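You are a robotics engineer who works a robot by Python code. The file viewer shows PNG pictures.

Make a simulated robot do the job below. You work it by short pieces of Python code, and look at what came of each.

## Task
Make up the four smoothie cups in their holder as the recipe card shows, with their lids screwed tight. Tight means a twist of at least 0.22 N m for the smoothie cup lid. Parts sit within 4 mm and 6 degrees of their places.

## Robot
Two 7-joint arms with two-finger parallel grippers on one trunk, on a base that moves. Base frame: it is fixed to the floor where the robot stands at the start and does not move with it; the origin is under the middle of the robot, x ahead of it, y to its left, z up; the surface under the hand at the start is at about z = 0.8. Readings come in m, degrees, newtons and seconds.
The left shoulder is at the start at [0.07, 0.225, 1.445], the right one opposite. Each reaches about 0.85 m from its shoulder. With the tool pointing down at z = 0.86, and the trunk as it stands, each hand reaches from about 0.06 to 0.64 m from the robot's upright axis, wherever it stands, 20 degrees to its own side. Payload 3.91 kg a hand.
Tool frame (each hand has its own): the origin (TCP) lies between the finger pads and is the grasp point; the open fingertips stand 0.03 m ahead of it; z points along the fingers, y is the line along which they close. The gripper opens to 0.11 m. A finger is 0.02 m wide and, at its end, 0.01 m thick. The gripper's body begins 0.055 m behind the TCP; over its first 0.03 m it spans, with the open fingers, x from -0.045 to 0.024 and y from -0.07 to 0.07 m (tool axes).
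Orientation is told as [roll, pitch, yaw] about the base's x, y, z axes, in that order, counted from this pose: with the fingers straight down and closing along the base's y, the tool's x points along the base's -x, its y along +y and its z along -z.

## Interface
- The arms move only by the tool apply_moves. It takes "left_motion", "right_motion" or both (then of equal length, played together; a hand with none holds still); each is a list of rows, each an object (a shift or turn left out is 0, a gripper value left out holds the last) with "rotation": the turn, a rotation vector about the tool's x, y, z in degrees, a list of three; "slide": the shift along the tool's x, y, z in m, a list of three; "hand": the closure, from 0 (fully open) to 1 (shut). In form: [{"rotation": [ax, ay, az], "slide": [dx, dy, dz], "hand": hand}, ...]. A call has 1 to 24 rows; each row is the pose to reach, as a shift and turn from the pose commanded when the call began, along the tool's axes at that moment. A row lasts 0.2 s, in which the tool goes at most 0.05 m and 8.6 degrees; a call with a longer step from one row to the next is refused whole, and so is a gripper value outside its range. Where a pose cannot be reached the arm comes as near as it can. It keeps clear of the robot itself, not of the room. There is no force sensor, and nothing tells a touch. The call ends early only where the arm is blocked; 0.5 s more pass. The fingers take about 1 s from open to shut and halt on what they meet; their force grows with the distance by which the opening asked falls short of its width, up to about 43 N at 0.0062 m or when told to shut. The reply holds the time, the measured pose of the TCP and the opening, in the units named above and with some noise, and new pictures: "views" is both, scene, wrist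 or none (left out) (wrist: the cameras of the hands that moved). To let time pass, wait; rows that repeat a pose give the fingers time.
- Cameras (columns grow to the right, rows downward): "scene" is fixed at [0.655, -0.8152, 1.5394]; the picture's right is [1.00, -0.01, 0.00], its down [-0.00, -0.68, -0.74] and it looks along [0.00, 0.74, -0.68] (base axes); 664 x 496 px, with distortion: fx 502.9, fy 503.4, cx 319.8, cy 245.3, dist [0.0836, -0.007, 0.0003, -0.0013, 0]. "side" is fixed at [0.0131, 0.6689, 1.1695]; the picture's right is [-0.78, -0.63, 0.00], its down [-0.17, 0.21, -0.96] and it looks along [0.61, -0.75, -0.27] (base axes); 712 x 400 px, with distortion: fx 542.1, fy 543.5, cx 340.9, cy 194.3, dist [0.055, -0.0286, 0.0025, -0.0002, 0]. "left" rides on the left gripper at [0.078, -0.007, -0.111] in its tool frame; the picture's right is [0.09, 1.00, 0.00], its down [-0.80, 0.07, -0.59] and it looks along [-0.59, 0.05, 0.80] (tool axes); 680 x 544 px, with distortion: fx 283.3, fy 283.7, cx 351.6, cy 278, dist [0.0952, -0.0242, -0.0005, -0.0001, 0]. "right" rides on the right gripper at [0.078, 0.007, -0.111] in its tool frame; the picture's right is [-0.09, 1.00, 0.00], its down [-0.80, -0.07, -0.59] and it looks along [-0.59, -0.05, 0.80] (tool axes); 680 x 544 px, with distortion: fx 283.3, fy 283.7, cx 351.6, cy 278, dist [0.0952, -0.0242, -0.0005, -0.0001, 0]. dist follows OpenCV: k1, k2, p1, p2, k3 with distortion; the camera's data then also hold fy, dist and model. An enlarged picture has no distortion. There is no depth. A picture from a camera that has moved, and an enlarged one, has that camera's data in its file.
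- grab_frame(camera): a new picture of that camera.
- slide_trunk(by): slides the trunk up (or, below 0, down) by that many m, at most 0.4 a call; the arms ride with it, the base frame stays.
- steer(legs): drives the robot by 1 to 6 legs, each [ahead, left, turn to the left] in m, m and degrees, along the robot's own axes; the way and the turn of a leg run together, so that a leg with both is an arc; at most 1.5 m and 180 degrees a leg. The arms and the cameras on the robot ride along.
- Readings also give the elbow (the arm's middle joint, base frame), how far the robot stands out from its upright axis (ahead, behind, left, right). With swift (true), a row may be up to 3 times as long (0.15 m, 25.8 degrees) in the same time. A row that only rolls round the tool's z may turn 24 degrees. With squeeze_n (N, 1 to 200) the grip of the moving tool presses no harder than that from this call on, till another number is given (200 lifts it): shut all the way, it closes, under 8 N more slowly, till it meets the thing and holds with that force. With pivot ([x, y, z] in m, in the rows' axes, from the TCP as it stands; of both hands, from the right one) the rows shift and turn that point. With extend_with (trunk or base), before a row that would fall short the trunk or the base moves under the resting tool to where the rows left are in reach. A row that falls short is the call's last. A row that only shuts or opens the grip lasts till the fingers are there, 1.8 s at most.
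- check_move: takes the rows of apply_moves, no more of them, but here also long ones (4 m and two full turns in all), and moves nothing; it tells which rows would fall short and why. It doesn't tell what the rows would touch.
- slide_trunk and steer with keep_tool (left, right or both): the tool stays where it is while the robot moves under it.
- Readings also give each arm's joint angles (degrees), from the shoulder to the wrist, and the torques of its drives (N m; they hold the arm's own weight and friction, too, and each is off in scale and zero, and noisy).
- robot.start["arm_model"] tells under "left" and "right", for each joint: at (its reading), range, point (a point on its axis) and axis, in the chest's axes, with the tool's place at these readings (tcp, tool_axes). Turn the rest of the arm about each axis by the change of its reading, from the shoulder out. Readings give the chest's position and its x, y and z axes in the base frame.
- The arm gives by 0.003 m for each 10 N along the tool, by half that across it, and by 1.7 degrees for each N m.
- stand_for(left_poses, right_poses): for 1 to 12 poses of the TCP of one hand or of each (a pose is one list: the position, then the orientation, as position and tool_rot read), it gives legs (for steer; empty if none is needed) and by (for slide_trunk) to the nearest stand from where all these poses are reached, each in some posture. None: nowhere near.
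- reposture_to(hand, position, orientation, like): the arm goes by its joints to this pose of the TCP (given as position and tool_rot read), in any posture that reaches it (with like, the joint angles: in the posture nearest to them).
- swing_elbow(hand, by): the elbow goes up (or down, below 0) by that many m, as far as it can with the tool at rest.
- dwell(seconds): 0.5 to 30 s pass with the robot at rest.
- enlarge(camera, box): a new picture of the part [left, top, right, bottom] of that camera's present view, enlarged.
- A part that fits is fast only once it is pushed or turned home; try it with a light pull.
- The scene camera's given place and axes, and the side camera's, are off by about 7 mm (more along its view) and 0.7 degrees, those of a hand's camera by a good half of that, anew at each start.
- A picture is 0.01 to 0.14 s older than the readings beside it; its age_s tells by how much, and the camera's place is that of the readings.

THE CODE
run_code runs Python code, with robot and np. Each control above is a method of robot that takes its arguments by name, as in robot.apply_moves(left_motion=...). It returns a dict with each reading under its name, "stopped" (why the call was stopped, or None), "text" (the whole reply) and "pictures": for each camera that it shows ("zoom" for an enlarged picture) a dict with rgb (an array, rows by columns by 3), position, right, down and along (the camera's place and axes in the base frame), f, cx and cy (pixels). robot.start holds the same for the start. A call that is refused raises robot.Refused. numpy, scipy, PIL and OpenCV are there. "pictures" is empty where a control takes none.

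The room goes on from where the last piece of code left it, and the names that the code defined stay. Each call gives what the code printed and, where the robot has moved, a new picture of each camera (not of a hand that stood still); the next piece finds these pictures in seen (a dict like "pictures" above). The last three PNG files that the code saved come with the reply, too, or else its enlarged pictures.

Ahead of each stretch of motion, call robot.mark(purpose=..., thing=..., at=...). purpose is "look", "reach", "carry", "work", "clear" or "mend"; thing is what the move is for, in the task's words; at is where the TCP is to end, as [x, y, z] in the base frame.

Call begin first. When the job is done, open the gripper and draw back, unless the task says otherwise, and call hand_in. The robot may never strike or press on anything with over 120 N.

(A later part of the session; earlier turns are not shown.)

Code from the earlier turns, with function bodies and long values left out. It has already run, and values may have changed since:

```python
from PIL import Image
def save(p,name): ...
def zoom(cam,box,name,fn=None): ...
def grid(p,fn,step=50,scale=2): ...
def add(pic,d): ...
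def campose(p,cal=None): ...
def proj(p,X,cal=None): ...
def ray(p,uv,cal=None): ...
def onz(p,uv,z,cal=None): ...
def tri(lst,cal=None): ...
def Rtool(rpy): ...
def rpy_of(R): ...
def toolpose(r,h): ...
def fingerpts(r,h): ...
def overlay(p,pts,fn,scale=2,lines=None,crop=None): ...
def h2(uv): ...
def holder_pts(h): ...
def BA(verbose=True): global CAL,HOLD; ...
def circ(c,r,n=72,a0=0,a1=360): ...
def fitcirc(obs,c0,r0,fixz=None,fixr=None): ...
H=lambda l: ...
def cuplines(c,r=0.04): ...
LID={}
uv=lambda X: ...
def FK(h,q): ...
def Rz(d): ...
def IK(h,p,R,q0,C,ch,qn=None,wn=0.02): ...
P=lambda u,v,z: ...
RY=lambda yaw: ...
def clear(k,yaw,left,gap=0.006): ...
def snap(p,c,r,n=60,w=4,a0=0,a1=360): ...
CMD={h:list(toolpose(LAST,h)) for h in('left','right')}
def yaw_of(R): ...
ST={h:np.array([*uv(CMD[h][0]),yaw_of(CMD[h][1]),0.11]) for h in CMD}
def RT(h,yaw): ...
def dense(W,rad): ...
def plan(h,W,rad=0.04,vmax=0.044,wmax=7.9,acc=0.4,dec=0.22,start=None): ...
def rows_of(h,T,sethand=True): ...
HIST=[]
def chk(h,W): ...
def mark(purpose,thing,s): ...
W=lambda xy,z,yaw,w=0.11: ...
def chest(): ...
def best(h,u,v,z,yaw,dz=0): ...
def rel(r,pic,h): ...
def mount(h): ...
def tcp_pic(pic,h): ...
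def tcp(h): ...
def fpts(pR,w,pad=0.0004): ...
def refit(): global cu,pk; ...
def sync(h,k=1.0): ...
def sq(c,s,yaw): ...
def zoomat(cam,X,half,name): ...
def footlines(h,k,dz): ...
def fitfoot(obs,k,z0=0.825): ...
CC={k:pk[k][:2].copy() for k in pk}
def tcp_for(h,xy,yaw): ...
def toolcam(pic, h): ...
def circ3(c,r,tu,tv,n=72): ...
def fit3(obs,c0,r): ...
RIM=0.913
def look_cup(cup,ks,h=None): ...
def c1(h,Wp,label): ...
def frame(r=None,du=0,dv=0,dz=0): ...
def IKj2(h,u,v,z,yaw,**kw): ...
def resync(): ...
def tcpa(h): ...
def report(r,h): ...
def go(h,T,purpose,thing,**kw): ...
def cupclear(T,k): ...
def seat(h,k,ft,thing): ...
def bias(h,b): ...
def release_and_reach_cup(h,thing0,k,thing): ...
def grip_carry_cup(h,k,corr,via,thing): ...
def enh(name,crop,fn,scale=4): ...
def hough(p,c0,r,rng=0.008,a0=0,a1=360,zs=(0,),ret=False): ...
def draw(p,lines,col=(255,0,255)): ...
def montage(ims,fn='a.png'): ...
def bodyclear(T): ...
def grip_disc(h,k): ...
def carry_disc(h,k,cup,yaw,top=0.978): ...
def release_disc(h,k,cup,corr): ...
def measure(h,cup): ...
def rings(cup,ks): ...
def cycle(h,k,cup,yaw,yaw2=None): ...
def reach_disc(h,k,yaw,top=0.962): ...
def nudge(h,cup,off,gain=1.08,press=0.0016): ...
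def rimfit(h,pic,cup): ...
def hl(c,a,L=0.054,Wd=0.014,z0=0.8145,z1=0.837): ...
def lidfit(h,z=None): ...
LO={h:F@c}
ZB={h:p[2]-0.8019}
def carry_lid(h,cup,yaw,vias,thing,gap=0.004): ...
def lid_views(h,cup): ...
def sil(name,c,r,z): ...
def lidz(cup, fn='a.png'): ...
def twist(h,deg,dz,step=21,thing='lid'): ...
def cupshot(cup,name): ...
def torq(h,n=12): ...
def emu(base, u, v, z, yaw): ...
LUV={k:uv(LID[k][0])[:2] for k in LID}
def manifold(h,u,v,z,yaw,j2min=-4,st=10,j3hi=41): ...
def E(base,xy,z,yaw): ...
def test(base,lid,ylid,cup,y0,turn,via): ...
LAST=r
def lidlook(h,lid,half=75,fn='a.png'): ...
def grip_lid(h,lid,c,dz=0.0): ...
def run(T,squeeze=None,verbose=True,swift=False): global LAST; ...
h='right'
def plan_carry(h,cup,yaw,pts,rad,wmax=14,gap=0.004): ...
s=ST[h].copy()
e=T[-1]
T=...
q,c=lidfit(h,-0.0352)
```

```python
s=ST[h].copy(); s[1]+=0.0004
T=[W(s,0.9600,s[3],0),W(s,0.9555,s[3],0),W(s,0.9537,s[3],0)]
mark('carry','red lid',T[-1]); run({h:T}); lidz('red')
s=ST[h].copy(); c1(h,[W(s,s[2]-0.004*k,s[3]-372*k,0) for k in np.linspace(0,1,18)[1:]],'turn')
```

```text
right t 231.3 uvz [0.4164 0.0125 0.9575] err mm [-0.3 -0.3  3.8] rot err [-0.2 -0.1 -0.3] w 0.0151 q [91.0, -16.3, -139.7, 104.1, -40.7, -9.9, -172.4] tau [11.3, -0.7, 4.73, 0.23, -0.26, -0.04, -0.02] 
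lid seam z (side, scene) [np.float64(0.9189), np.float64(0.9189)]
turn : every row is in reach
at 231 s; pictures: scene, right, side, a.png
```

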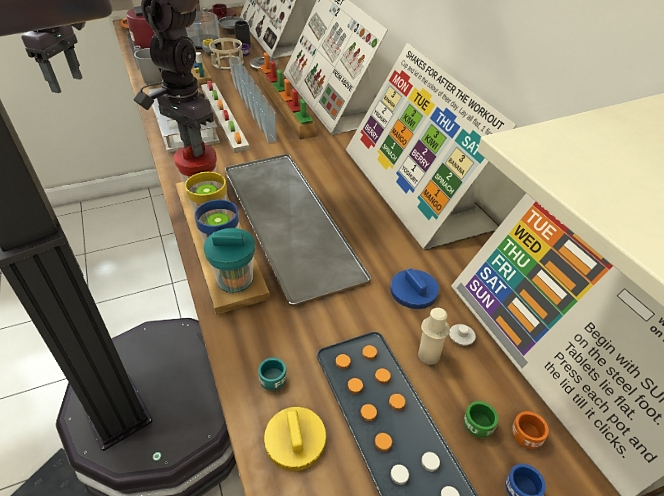

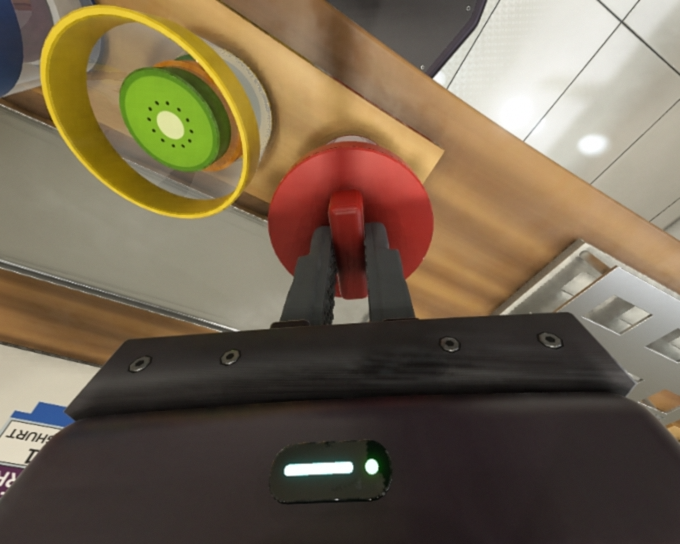

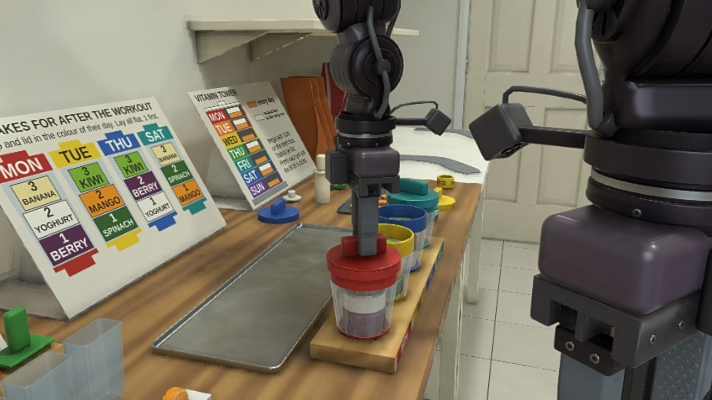

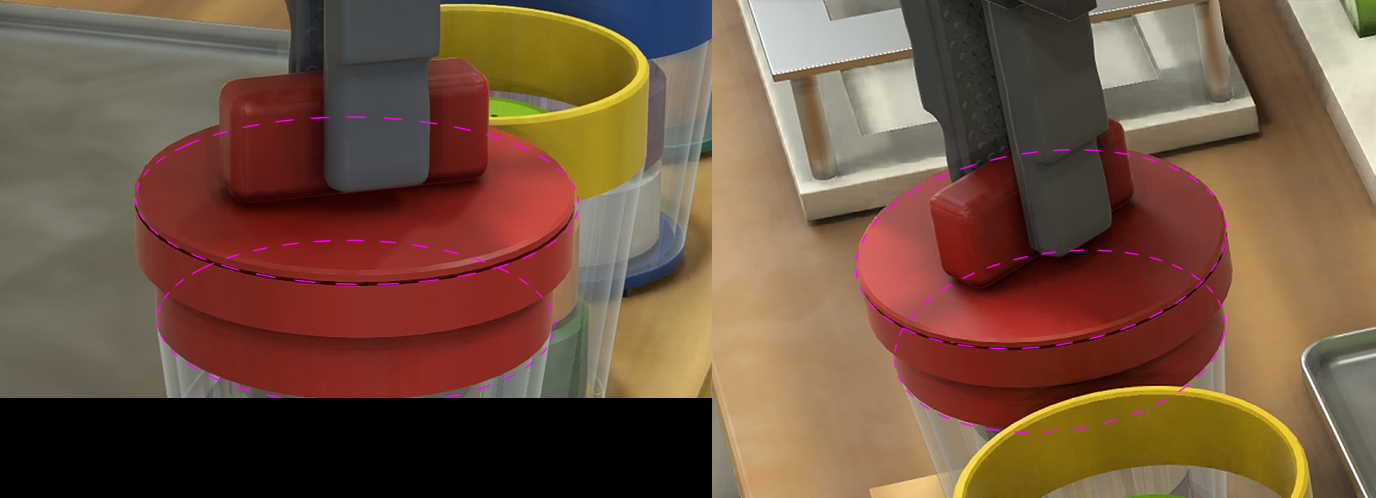

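```python
A0=cupshot('red','c0')
r=twist('right',325,-325/360*0.004+0.0003,thing='red lid'); lidz('red')
A1=cupshot('red','c1'); montage([np.asarray(A0[1]['rgb']),np.asarray(A1[1]['rgb'])],'b.png')
```

```text
right t 235.2 uvz [0.4167 0.0128 0.9521] err mm [ 0.  -0.   1.7] rot err [ 0.  -0.   0.2] w 0.0151 q [58.3, 7.5, -107.2, 98.3, -73.0, -34.3, 127.1] tau [10.72, -2.56, 5.77, 2.97, -0.03, -0.31, 0.02] 
lid seam z (side, scene) [np.float64(0.915), np.float64(0.9156)]
at 235 s; pictures: scene, right, side, a.png, b.png
```

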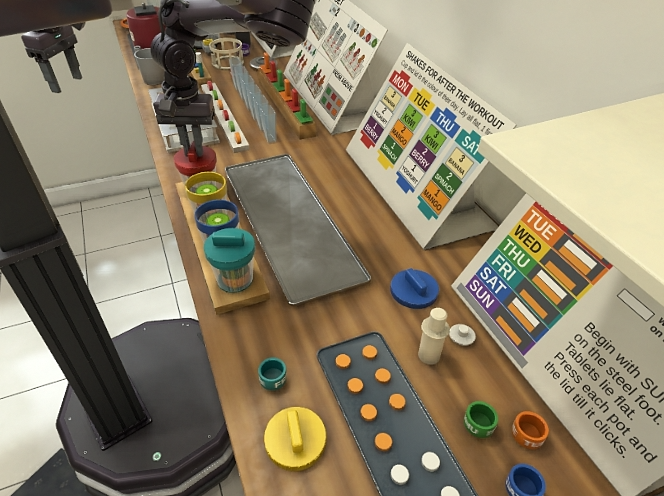

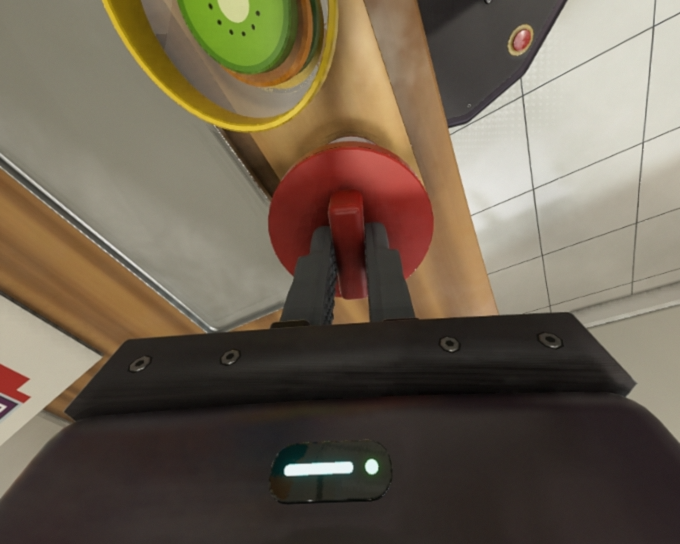

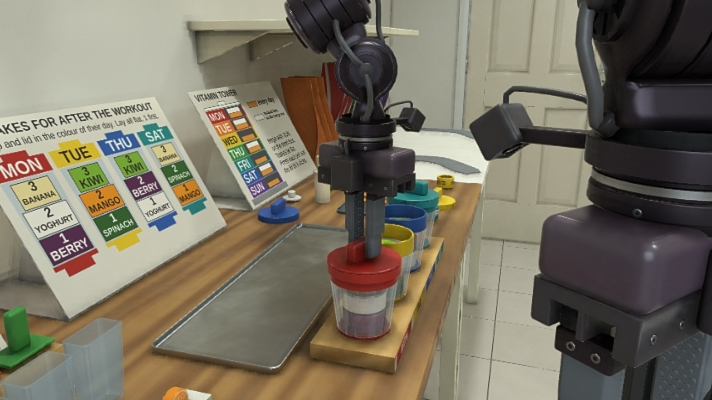

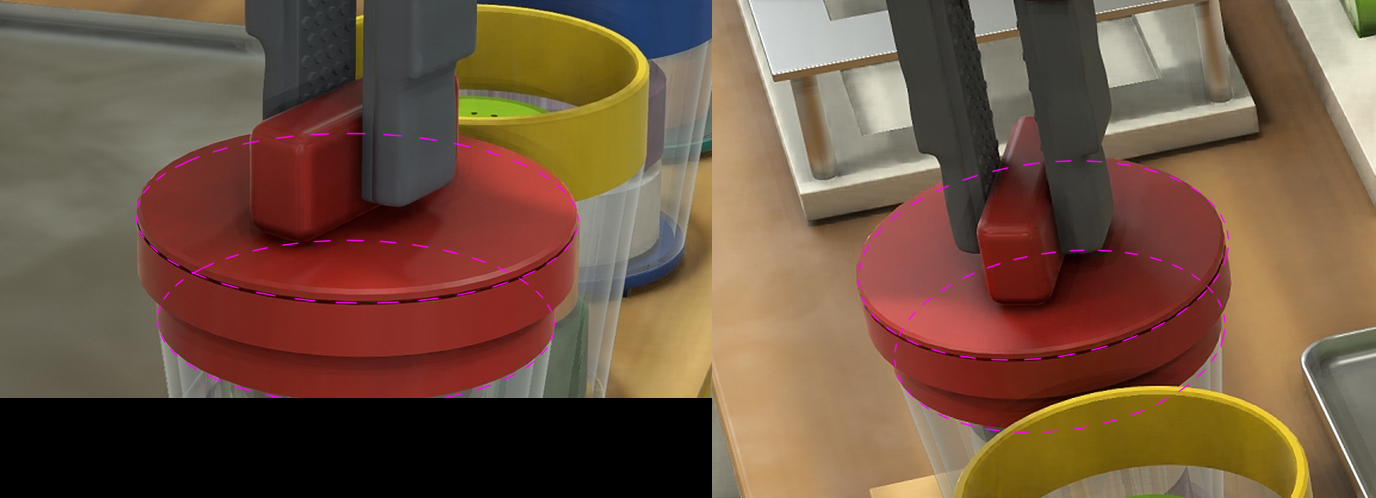

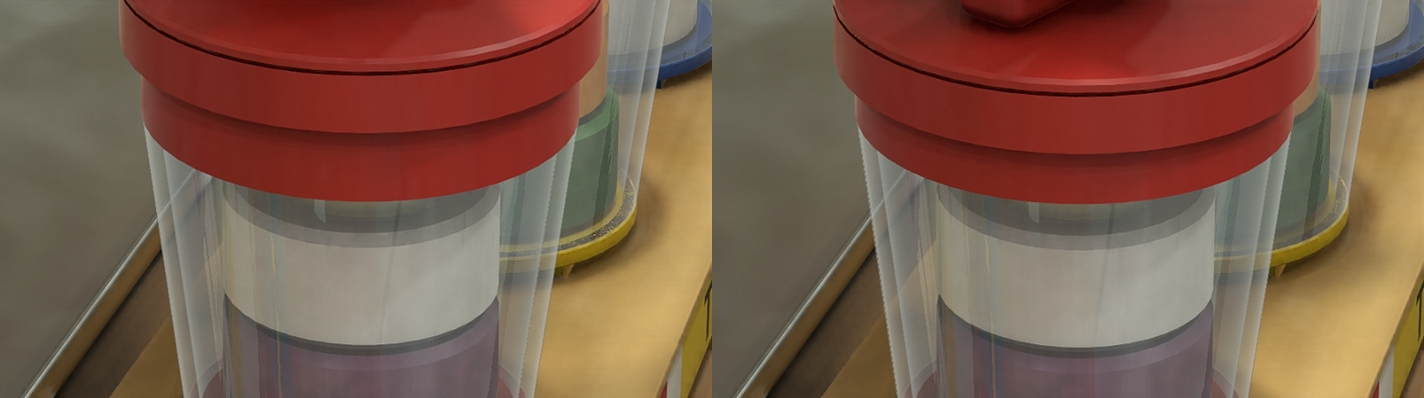

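```python
r=twist('right',33,-0.0003,thing='red lid'); print('net t7',r['right_joint torques'][6]+0.06, r["right joints allow a turn about the tool's z of"])
```

```text
right t 236.1 uvz [0.4158 0.0131 0.9518] err mm [-0.9  0.3  1.7] rot err [0.1 0.  0.5] w 0.0151 q [53.7, 9.2, -102.2, 97.8, -76.3, -38.0, 157.2] tau [12.01, -2.37, 6.41, 2.96, -0.15, -0.34, 0.41] 
net t7 0.47 [20.0, -260.0]
at 236 s; pictures: scene, right, side
```

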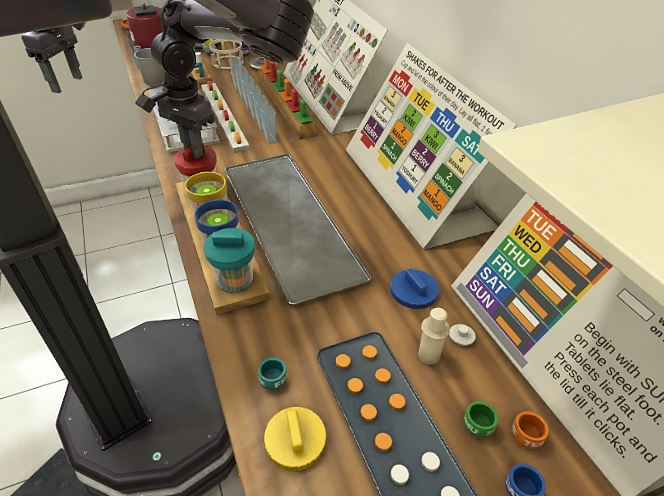

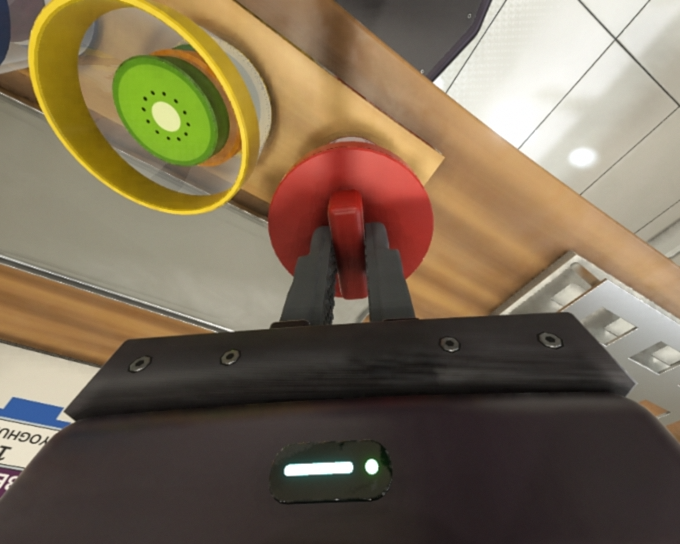

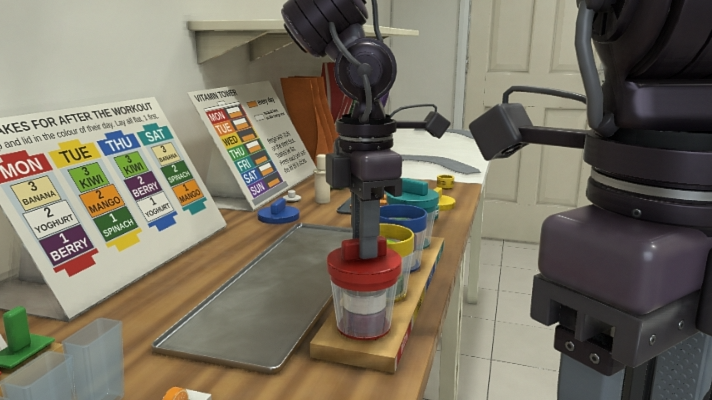

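```python
h='right'; s=ST[h].copy(); s1=s.copy(); s1[4]=0.04; lt=LUV['yellow'].copy(); yaw=259.6
def plan_next(h,pts,rad,wmax=15):
    s1=ST[h].copy(); s1[4]=0.04
    return np.vstack([s1,plan(h,pts,rad=rad,start=s1,wmax=wmax,vmax=0.055)])
T=plan_next(h,[W(s,1.0,s[3]+6,0.04),W((0.48,-0.28),1.005,150,0.04),W(lt+[0.005,0.02],0.93,yaw-3,0.036),W(lt,0.89,yaw,0.036),W(lt,0.8485,yaw,0.036)],[0.02,0.1,0.03,0.015])
print(len(T)); print(np.round(T,3)); c1(h,T[:24],'reach')
e=T[-1]
c1(h,list(T[[2,6,10,14,18,-1]])+[W(e,0.93,yaw,0),W((0.50,-0.35),1.01,285,0),W((0.47,-0.2),1.005,335,0),W(CC['yellow'],0.995,372,0),W(CC['yellow'],0.954,380,0),W(CC['yellow'],0.952,200,0),W(CC['yellow'],0.952,100,0),W(CC['yellow'],0.952,10,0)],'all')
```

```text
22
[[  0.417   0.013   0.95   35.      0.04 ]
 [  0.417   0.013   0.961  36.365   0.04 ]
 [  0.417   0.011   0.993  40.655   0.04 ]
 [  0.424  -0.022   1.001  54.046   0.04 ]
 [  0.433  -0.061   1.001  68.36    0.04 ]
 [  0.441  -0.099   1.002  82.674   0.04 ]
 [  0.449  -0.138   1.003  96.988   0.04 ]
 [  0.458  -0.176   1.003 111.302   0.04 ]
 [  0.466  -0.214   1.004 125.616   0.04 ]
 [  0.473  -0.253   1.004 139.931   0.04 ]
 [  0.475  -0.294   1.    154.245   0.04 ]
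 [  0.471  -0.337   0.992 168.559   0.039]
 [  0.464  -0.382   0.982 182.873   0.039]
 [  0.457  -0.426   0.972 197.187   0.038]
 [  0.45   -0.47    0.962 211.501   0.038]
 [  0.443  -0.515   0.952 225.815   0.037]
 [  0.436  -0.559   0.942 240.129   0.037]
 [  0.429  -0.602   0.931 253.739   0.036]
 [  0.424  -0.625   0.9   258.817   0.036]
 [  0.422  -0.63    0.873 259.6     0.036]
 [  0.422  -0.63    0.855 259.6     0.036]
 [  0.422  -0.63    0.848 259.6     0.036]]
reach : every row is in reach
all : every row is in reach
at 236 s; pictures: scene, side
```

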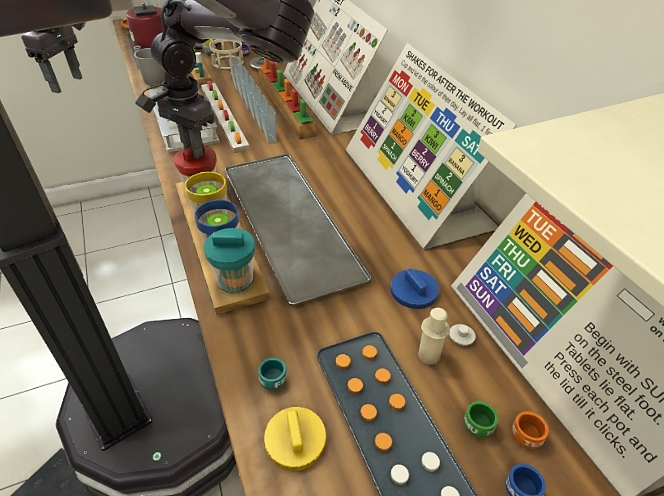

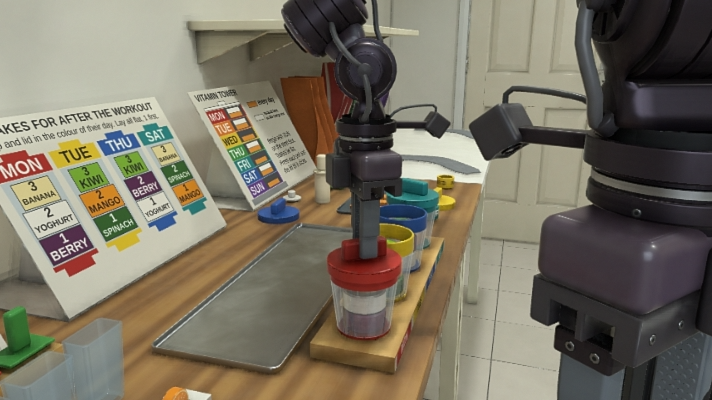

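```python
c0=LID['yellow'][0]; pic=zoomat('scene',c0,45,'yl'); c=hough(pic,[c0[0],c0[1],0.8138],0.0457,rng=0.003); print('yellow lid',uv(c),lt)
assert np.linalg.norm(uv(c)[:2]-lt)<0.002
mark('clear','red lid',T[2]); run({h:T[:1]})
assert LAST['right_grip_width']>0.03
go(h,T[1:],'reach','yellow lid',swift=True)
def atlid(h,lid):
    p,R=tcpa(h); q,c=lidfit(h,0.8138-p[2]); print('lid in tool (x,-y,-z) mm',c*1000,'by pose',(R.T@(LID[lid][0]-p))*1000); print('free z',lidfit(h)[1]*1000)
    Image.fromarray(draw(q,[circ(c,0.0457)]+hl(c,0,z1=c[2]+0.0232))).save('b.png'); return c
c=atlid(h,'yellow'); lidz('red')
```

```text
yellow lid [ 0.4222 -0.6305  0.8138] [ 0.4224 -0.6302]
right t 237.0 uvz [0.4167 0.0116 0.9514] err mm [-0.  -1.2  1.3] rot err [0.  0.1 0. ] w 0.0398 q [53.5, 9.3, -102.2, 97.7, -76.3, -38.1, 157.5] tau [11.14, -3.9, 6.3, 4.63, -0.15, -0.07, -0.01] 
right t 242.1 uvz [ 0.4229 -0.6305  0.8499] err mm [ 0.4 -0.4  1.4] rot err [-0.  0.  0.] w 0.0359 q [35.5, 81.8, -128.1, 74.8, 2.5, 8.6, -149.3] tau [1.68, 12.25, -0.1, -1.84, -0.08, -0.04, -0.07] 
lid in tool (x,-y,-z) mm [ -1.65     1.05   -36.1082] by pose [ 0.2883 -0.4464 36.6566]
free z [ -1.65   1.5  -35.5 ]
lid seam z (side, scene) [np.float64(0.9147), np.float64(0.915)]
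at 242 s; pictures: scene, right, side, b.png, a.png
```

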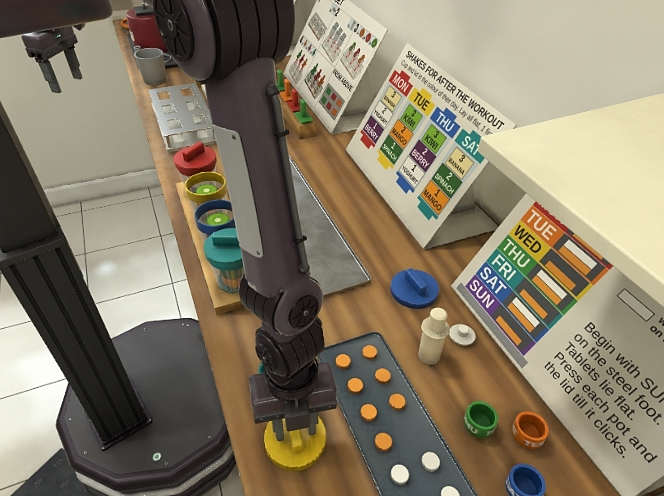

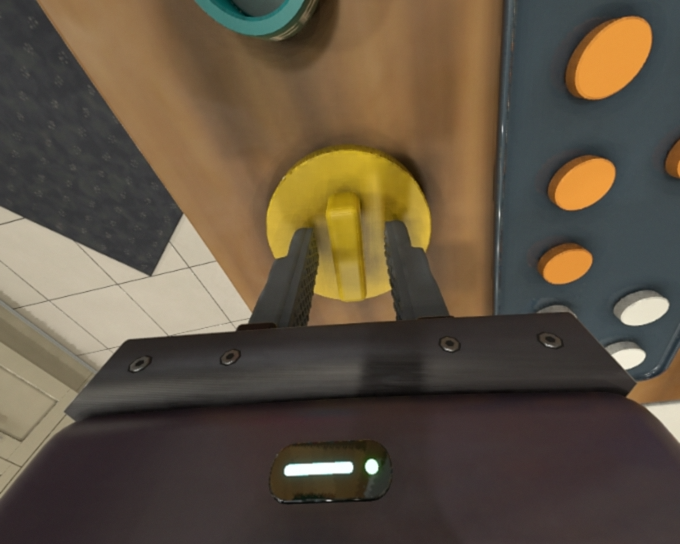

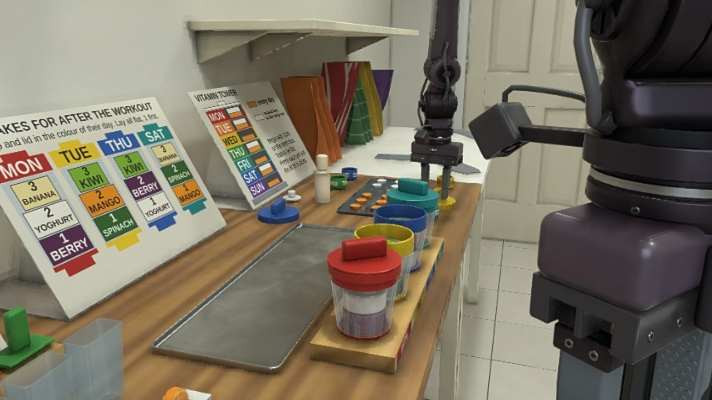

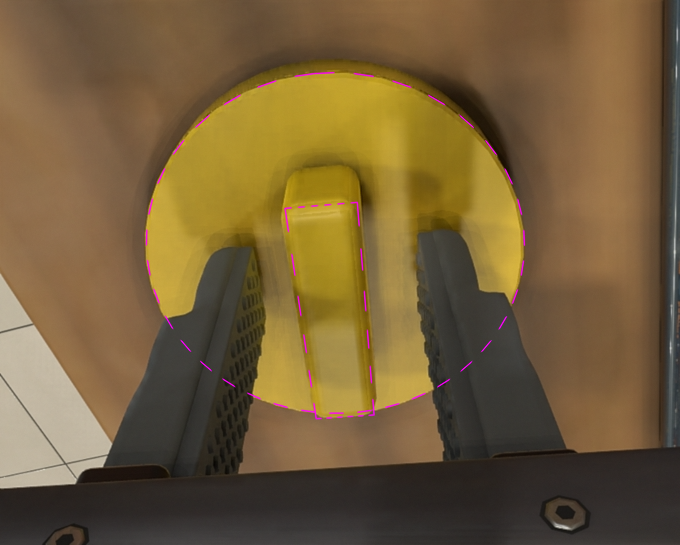

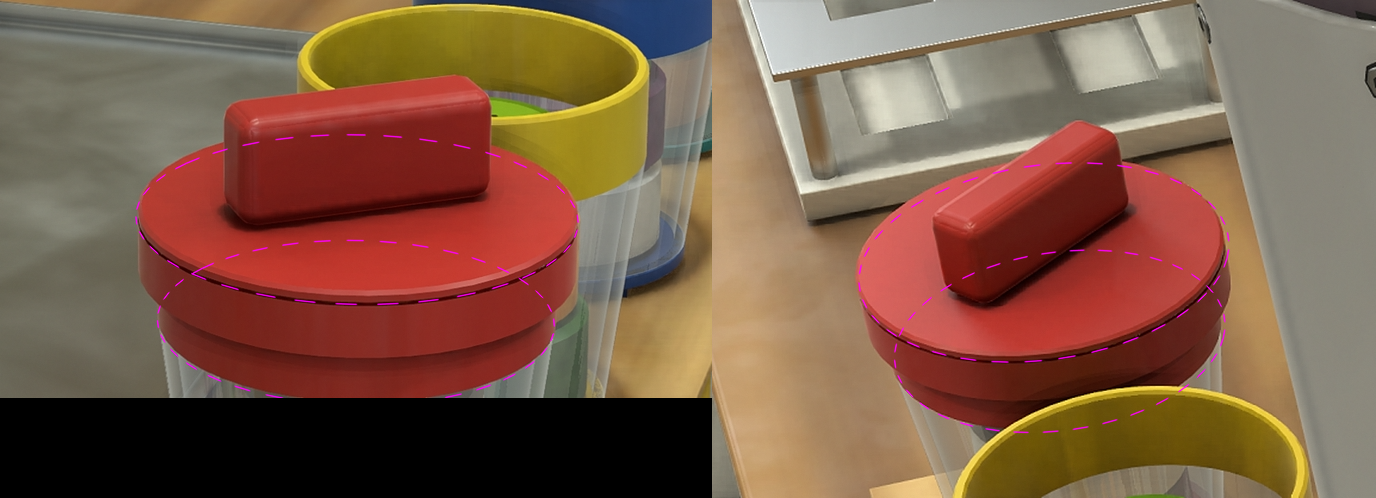

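```python
c,c2=grip_lid(h,'yellow',np.array([-0.00165,0.0012,0]),-0.0007)
s=ST[h].copy()
T=plan_carry(h,'yellow',380,[W(s,0.89,s[3],0),W((0.46,-0.52),0.985,268,0),W((0.50,-0.33),1.01,295,0)],[0.025,0.06,0.1,0.02],wmax=8.4,gap=0.006)
print(len(T)); print(np.round(T,3))
```

```text
right t 243.7 uvz [ 0.4213 -0.6313  0.8487] err mm [0.3 0.3 0.9] rot err [ 0.   0.2 -0. ] w 0.0151 q [35.3, 81.6, -128.1, 74.5, 2.4, 8.8, -149.2] tau [1.91, 12.22, 0.59, -1.56, -0.06, -0.07, -0.08] 
lid in tool (x,-y,-z) mm [ -0.85     0.15   -34.8651] by pose [ 1.3243  1.1226 35.4086]
free z [ -0.65  -0.   -34.5 ]
TCP over lid edge 0.046765117652945665
22
[[  0.421  -0.632   0.858 259.6     0.   ]
 [  0.422  -0.628   0.884 259.844   0.   ]
 [  0.431  -0.602   0.915 261.808   0.   ]
 [  0.442  -0.57    0.942 264.226   0.   ]
 [  0.454  -0.536   0.967 267.132   0.   ]
 [  0.464  -0.498   0.985 271.478   0.   ]
 [  0.473  -0.456   0.993 277.093   0.   ]
 [  0.482  -0.414   0.999 283.155   0.   ]
 [  0.489  -0.371   1.004 290.128   0.   ]
 [  0.49   -0.329   1.007 298.349   0.   ]
 [  0.486  -0.295   1.008 306.683   0.   ]
 [  0.478  -0.268   1.007 315.017   0.   ]
 [  0.469  -0.242   1.006 323.35    0.   ]
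 [  0.46   -0.216   1.004 331.684   0.   ]
 [  0.451  -0.19    1.003 340.018   0.   ]
 [  0.442  -0.164   1.002 348.352   0.   ]
 [  0.432  -0.138   1.    356.686   0.   ]
 [  0.424  -0.113   0.999 364.798   0.   ]
 [  0.417  -0.095   0.996 371.326   0.   ]
 [  0.416  -0.091   0.982 376.034   0.   ]
 [  0.416  -0.091   0.97  378.923   0.   ]
 [  0.416  -0.091   0.966 380.      0.   ]]
at 244 s; pictures: scene, right, side, a.png
```

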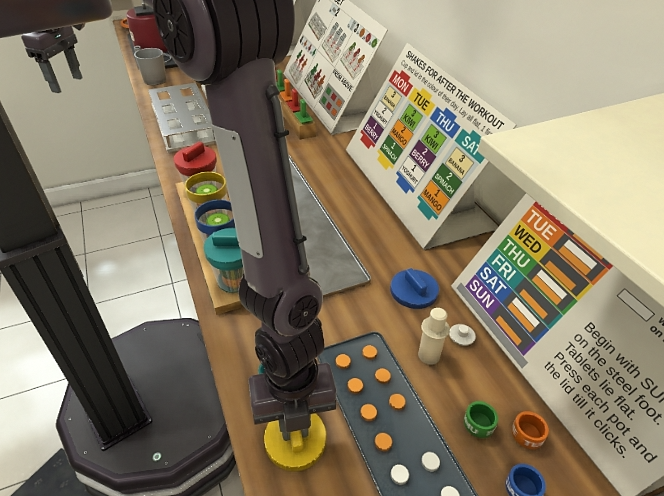

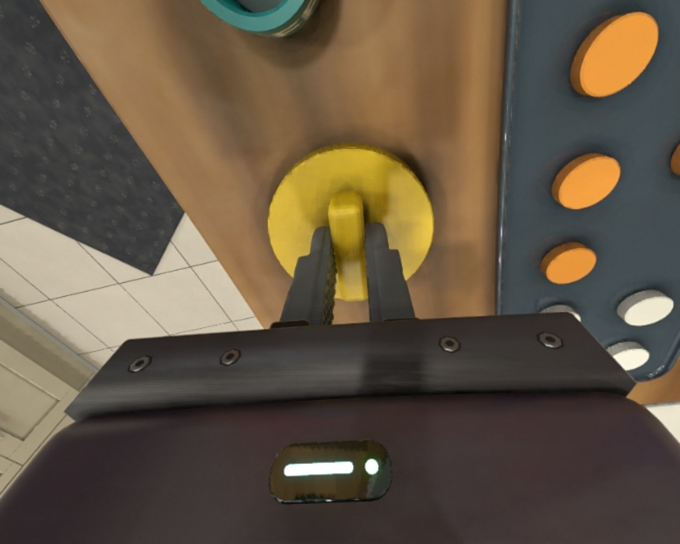

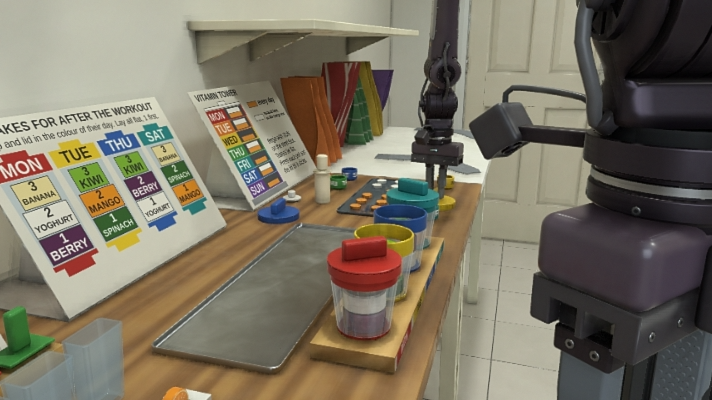

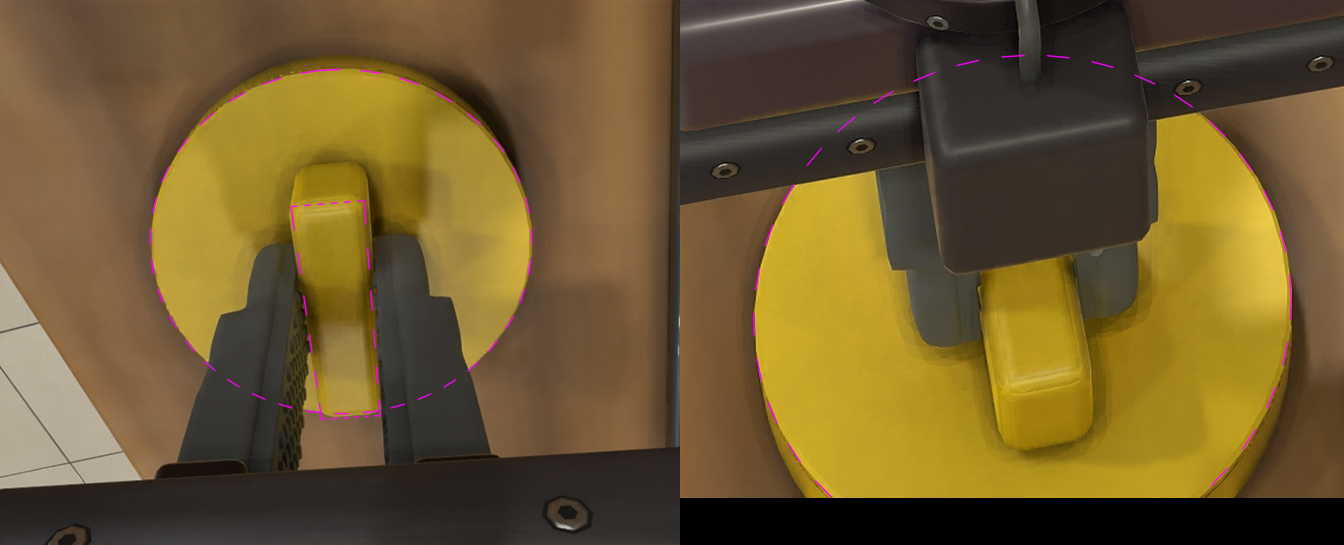

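```python
LO[h][0]=-0.00075; LO[h][1]=0
T=plan_carry(h,'yellow',380,[W(s,0.89,s[3],0),W((0.46,-0.52),0.985,268,0),W((0.50,-0.33),1.01,295,0)],[0.025,0.06,0.1,0.02],wmax=8.4,gap=0.005)
e=T[-1]; r=robot.check_move(right_motion=rows_of(h,np.array(list(T[[1,3,5,7,9,11,13,15,17,-1]])+[W(e,0.952,380-370*k,0) for k in np.linspace(0,1,10)]))); print(r['text']); assert 'every row' in r['text']
go(h,T,'carry','yellow lid')
lid_views(h,'yellow'); q,c=lidfit(h,-0.0349); print(c*1000)
```

```text
every row is in reach
right t 248.6 uvz [ 0.417  -0.0908  0.965 ] err mm [ 1.1 -0.   0.2] rot err [-0.1  0.2  0. ] w 0.015 q [84.6, 8.8, -137.5, 119.2, -47.6, -26.3, -172.8] tau [11.93, -0.1, 5.27, 3.52, -0.14, -0.12, -0.06] 
lid edge centre - cup rim (mm) [ 0.9858 -0.1176  5.2309]
[ -0.65  -0.   -34.9 ]
at 249 s; pictures: scene, right, side, a.png, b.png
```

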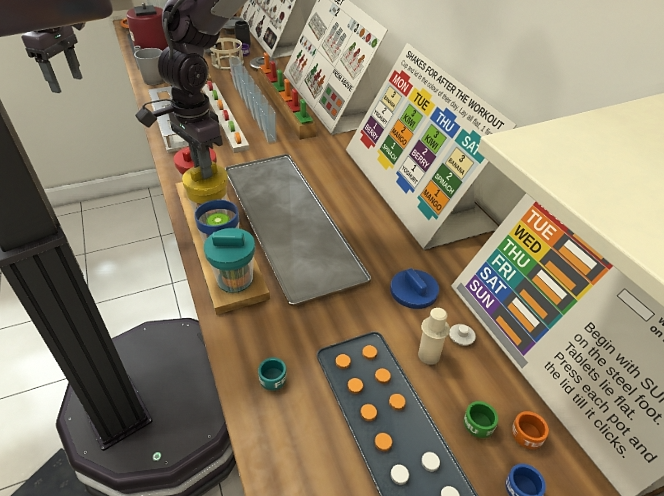

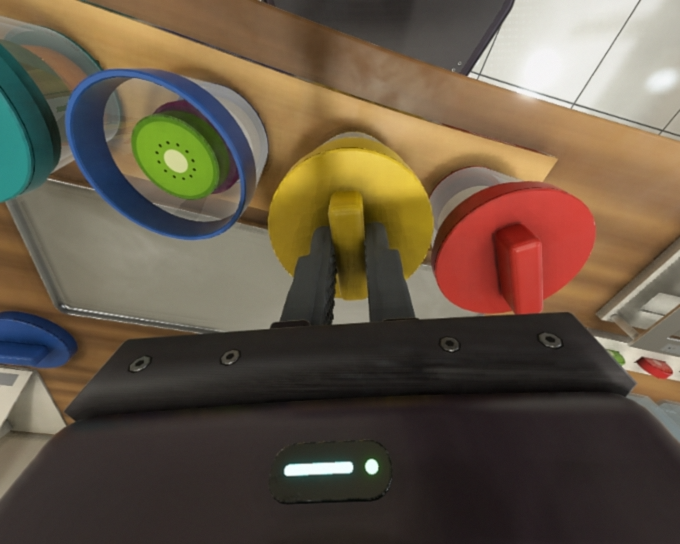

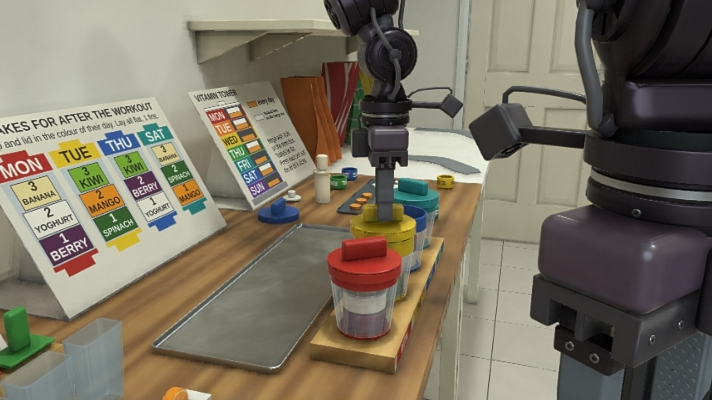

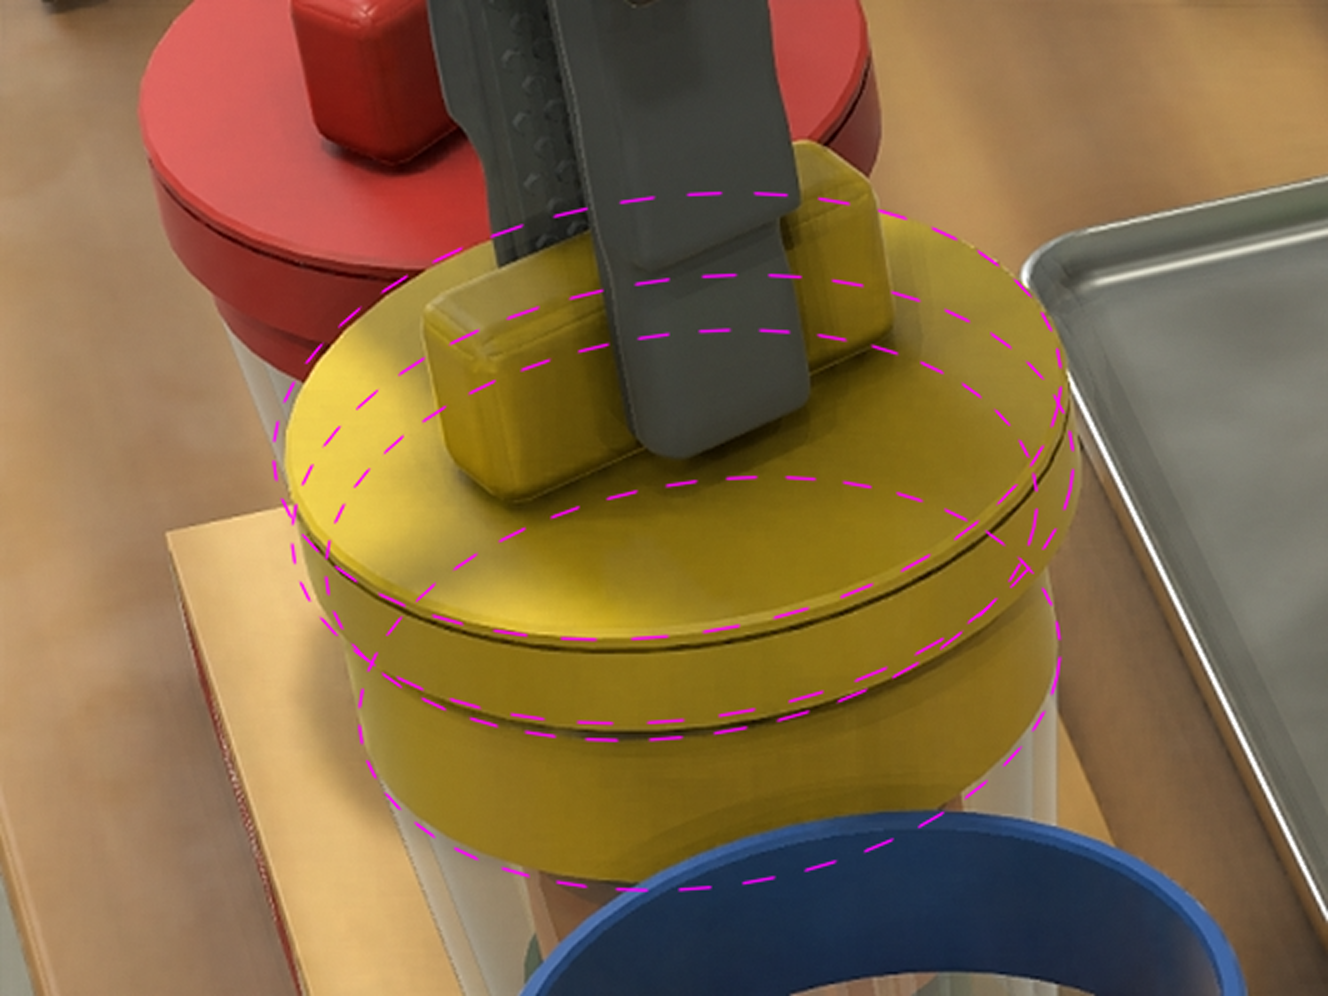

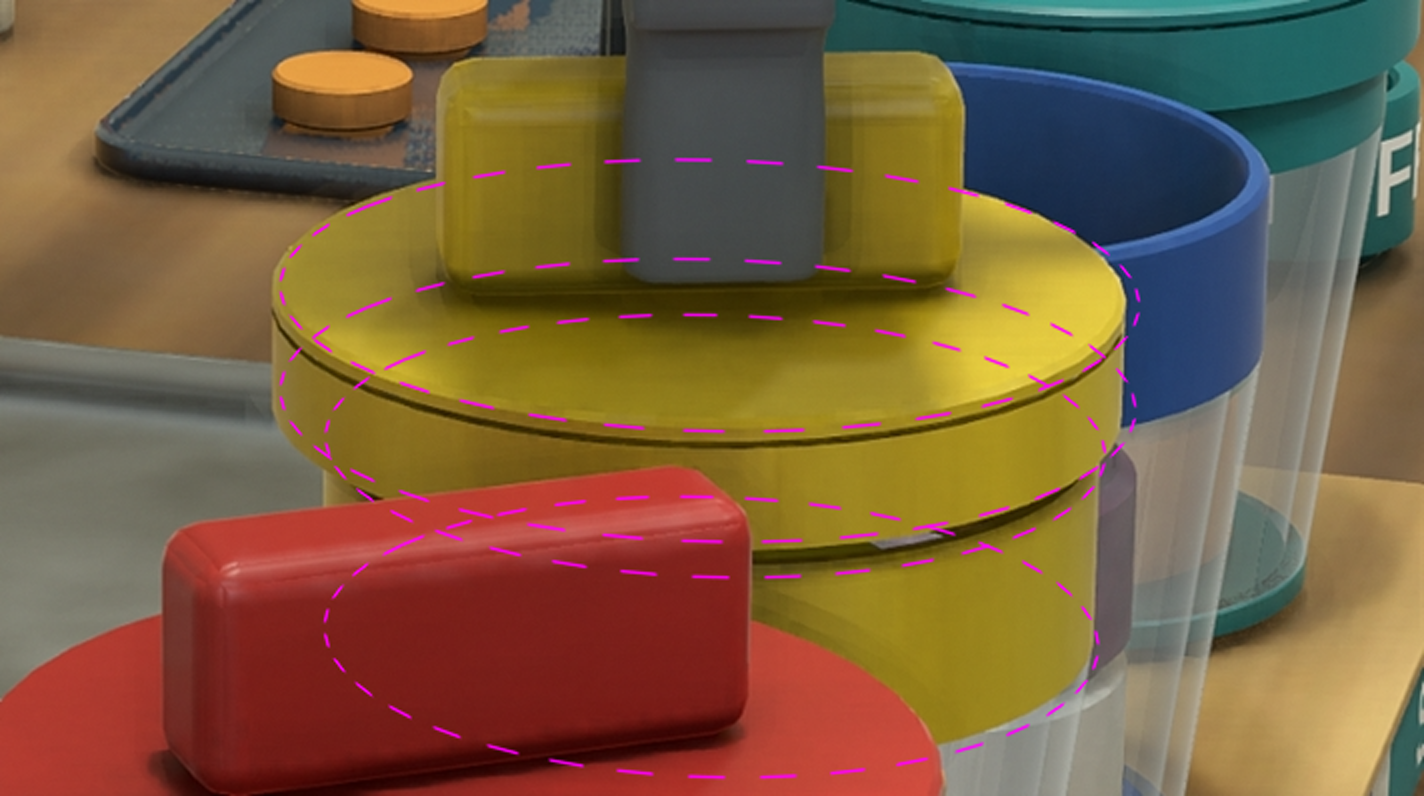

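```python
s=ST[h].copy(); s[:2]+=[-0.0015,0.0002]
T=[W(s,0.9635,s[3],0),W(s,0.9590,s[3],0),W(s,0.9553,s[3],0),W(s,0.9537,s[3],0)]
mark('carry','yellow lid',T[-1]); run({h:T}); lidz('yellow')
```

```text
right t 249.6 uvz [ 0.4143 -0.0897  0.9561] err mm [-0.1  0.8  2.4] rot err [-0.1  0.2  0.1] w 0.015 q [84.4, 6.6, -139.4, 117.7, -45.4, -26.0, -172.3] tau [12.65, -0.35, 4.8, 2.8, 0.06, -0.23, -0.08] 
lid seam z (side, scene) [np.float64(0.9185), np.float64(0.9192)]
at 250 s; pictures: scene, right, side, a.png
```

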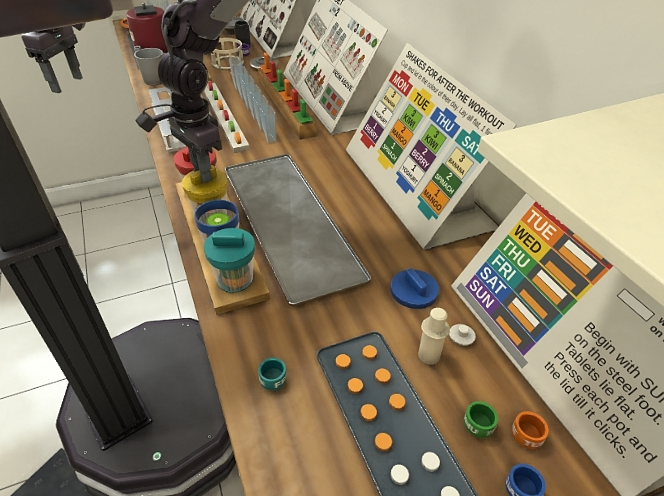

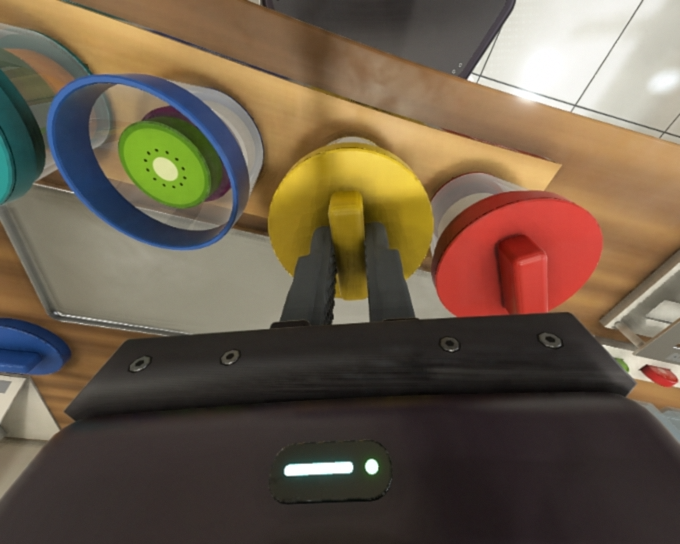

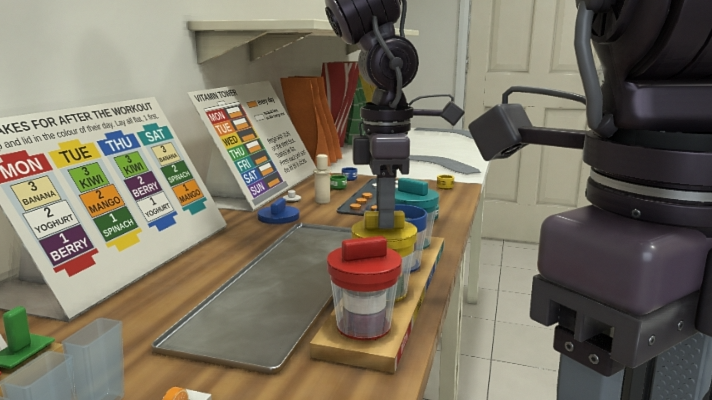

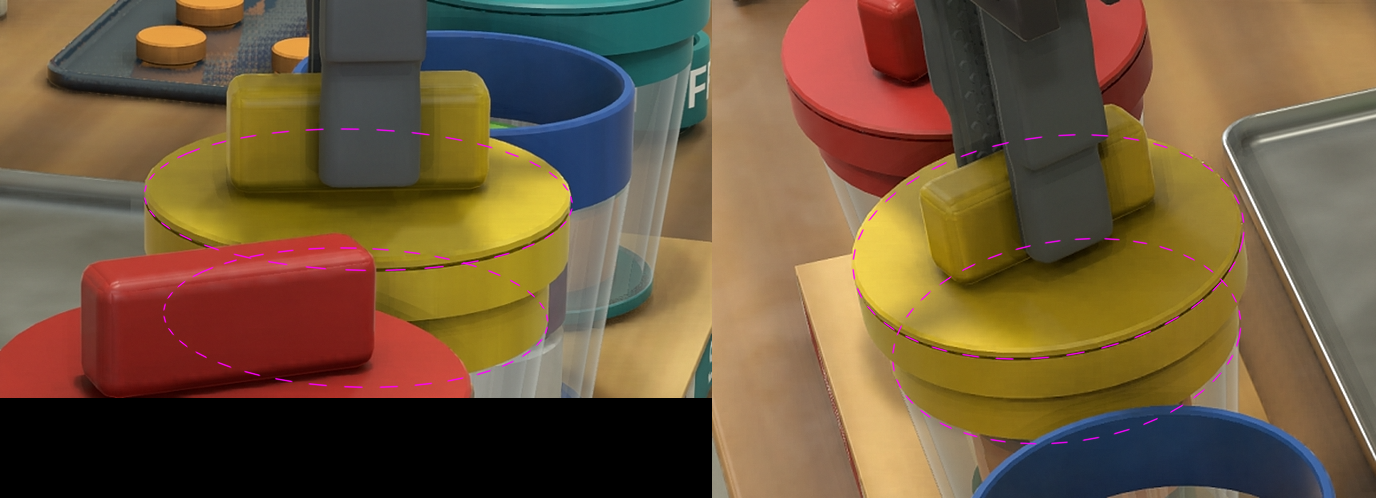

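```python
def twist2(h,deg,dz,thing,shift=(0,0),step=21):
    s=ST[h].copy(); n=int(np.ceil(abs(deg)/step))+(1 if abs(deg)>2*step else 0); w=np.ones(n)
    if n>2: w[0]=w[-1]=0.5
    off=lambda y:uv(RY(y)@np.array([LO[h][0],LO[h][1],0]))[:2]; c=s[:2]+off(s[3])
    T=np.array([W(c+np.array(shift)*min(1,k*3)-off(s[3]-deg*k),s[2]+dz*k,s[3]-deg*k,s[4]) for k in np.cumsum(w)/w.sum()])
    try: return go(h,T,'work',thing)
    except robot.Refused as e:
        print('refused:',e); return go(h,T,'work',thing,swift=True)
A0=cupshot('yellow','c0')
r=twist2(h,338,-338/360*0.004+0.0003,'yellow lid',shift=(0.0009,-0.0002)); print('net t7',r['right_joint torques'][6]+0.06); lidz('yellow')
A1=cupshot('yellow','c1'); montage([np.asarray(A0[0]['rgb']),np.asarray(A1[0]['rgb'])],'b.png')
```

```text
right t 253.6 uvz [ 0.4153 -0.0909  0.9529] err mm [-0.1  0.1  2.7] rot err [-0.1  0.2  0. ] w 0.015 q [47.9, 30.1, -99.7, 113.6, -74.7, -45.4, 143.1] tau [10.44, -1.32, 6.22, 4.57, 0.41, -0.46, 0.13] 
net t7 0.19
lid seam z (side, scene) [np.float64(0.915), np.float64(0.9151)]
at 254 s; pictures: scene, right, side, a.png, b.png
```

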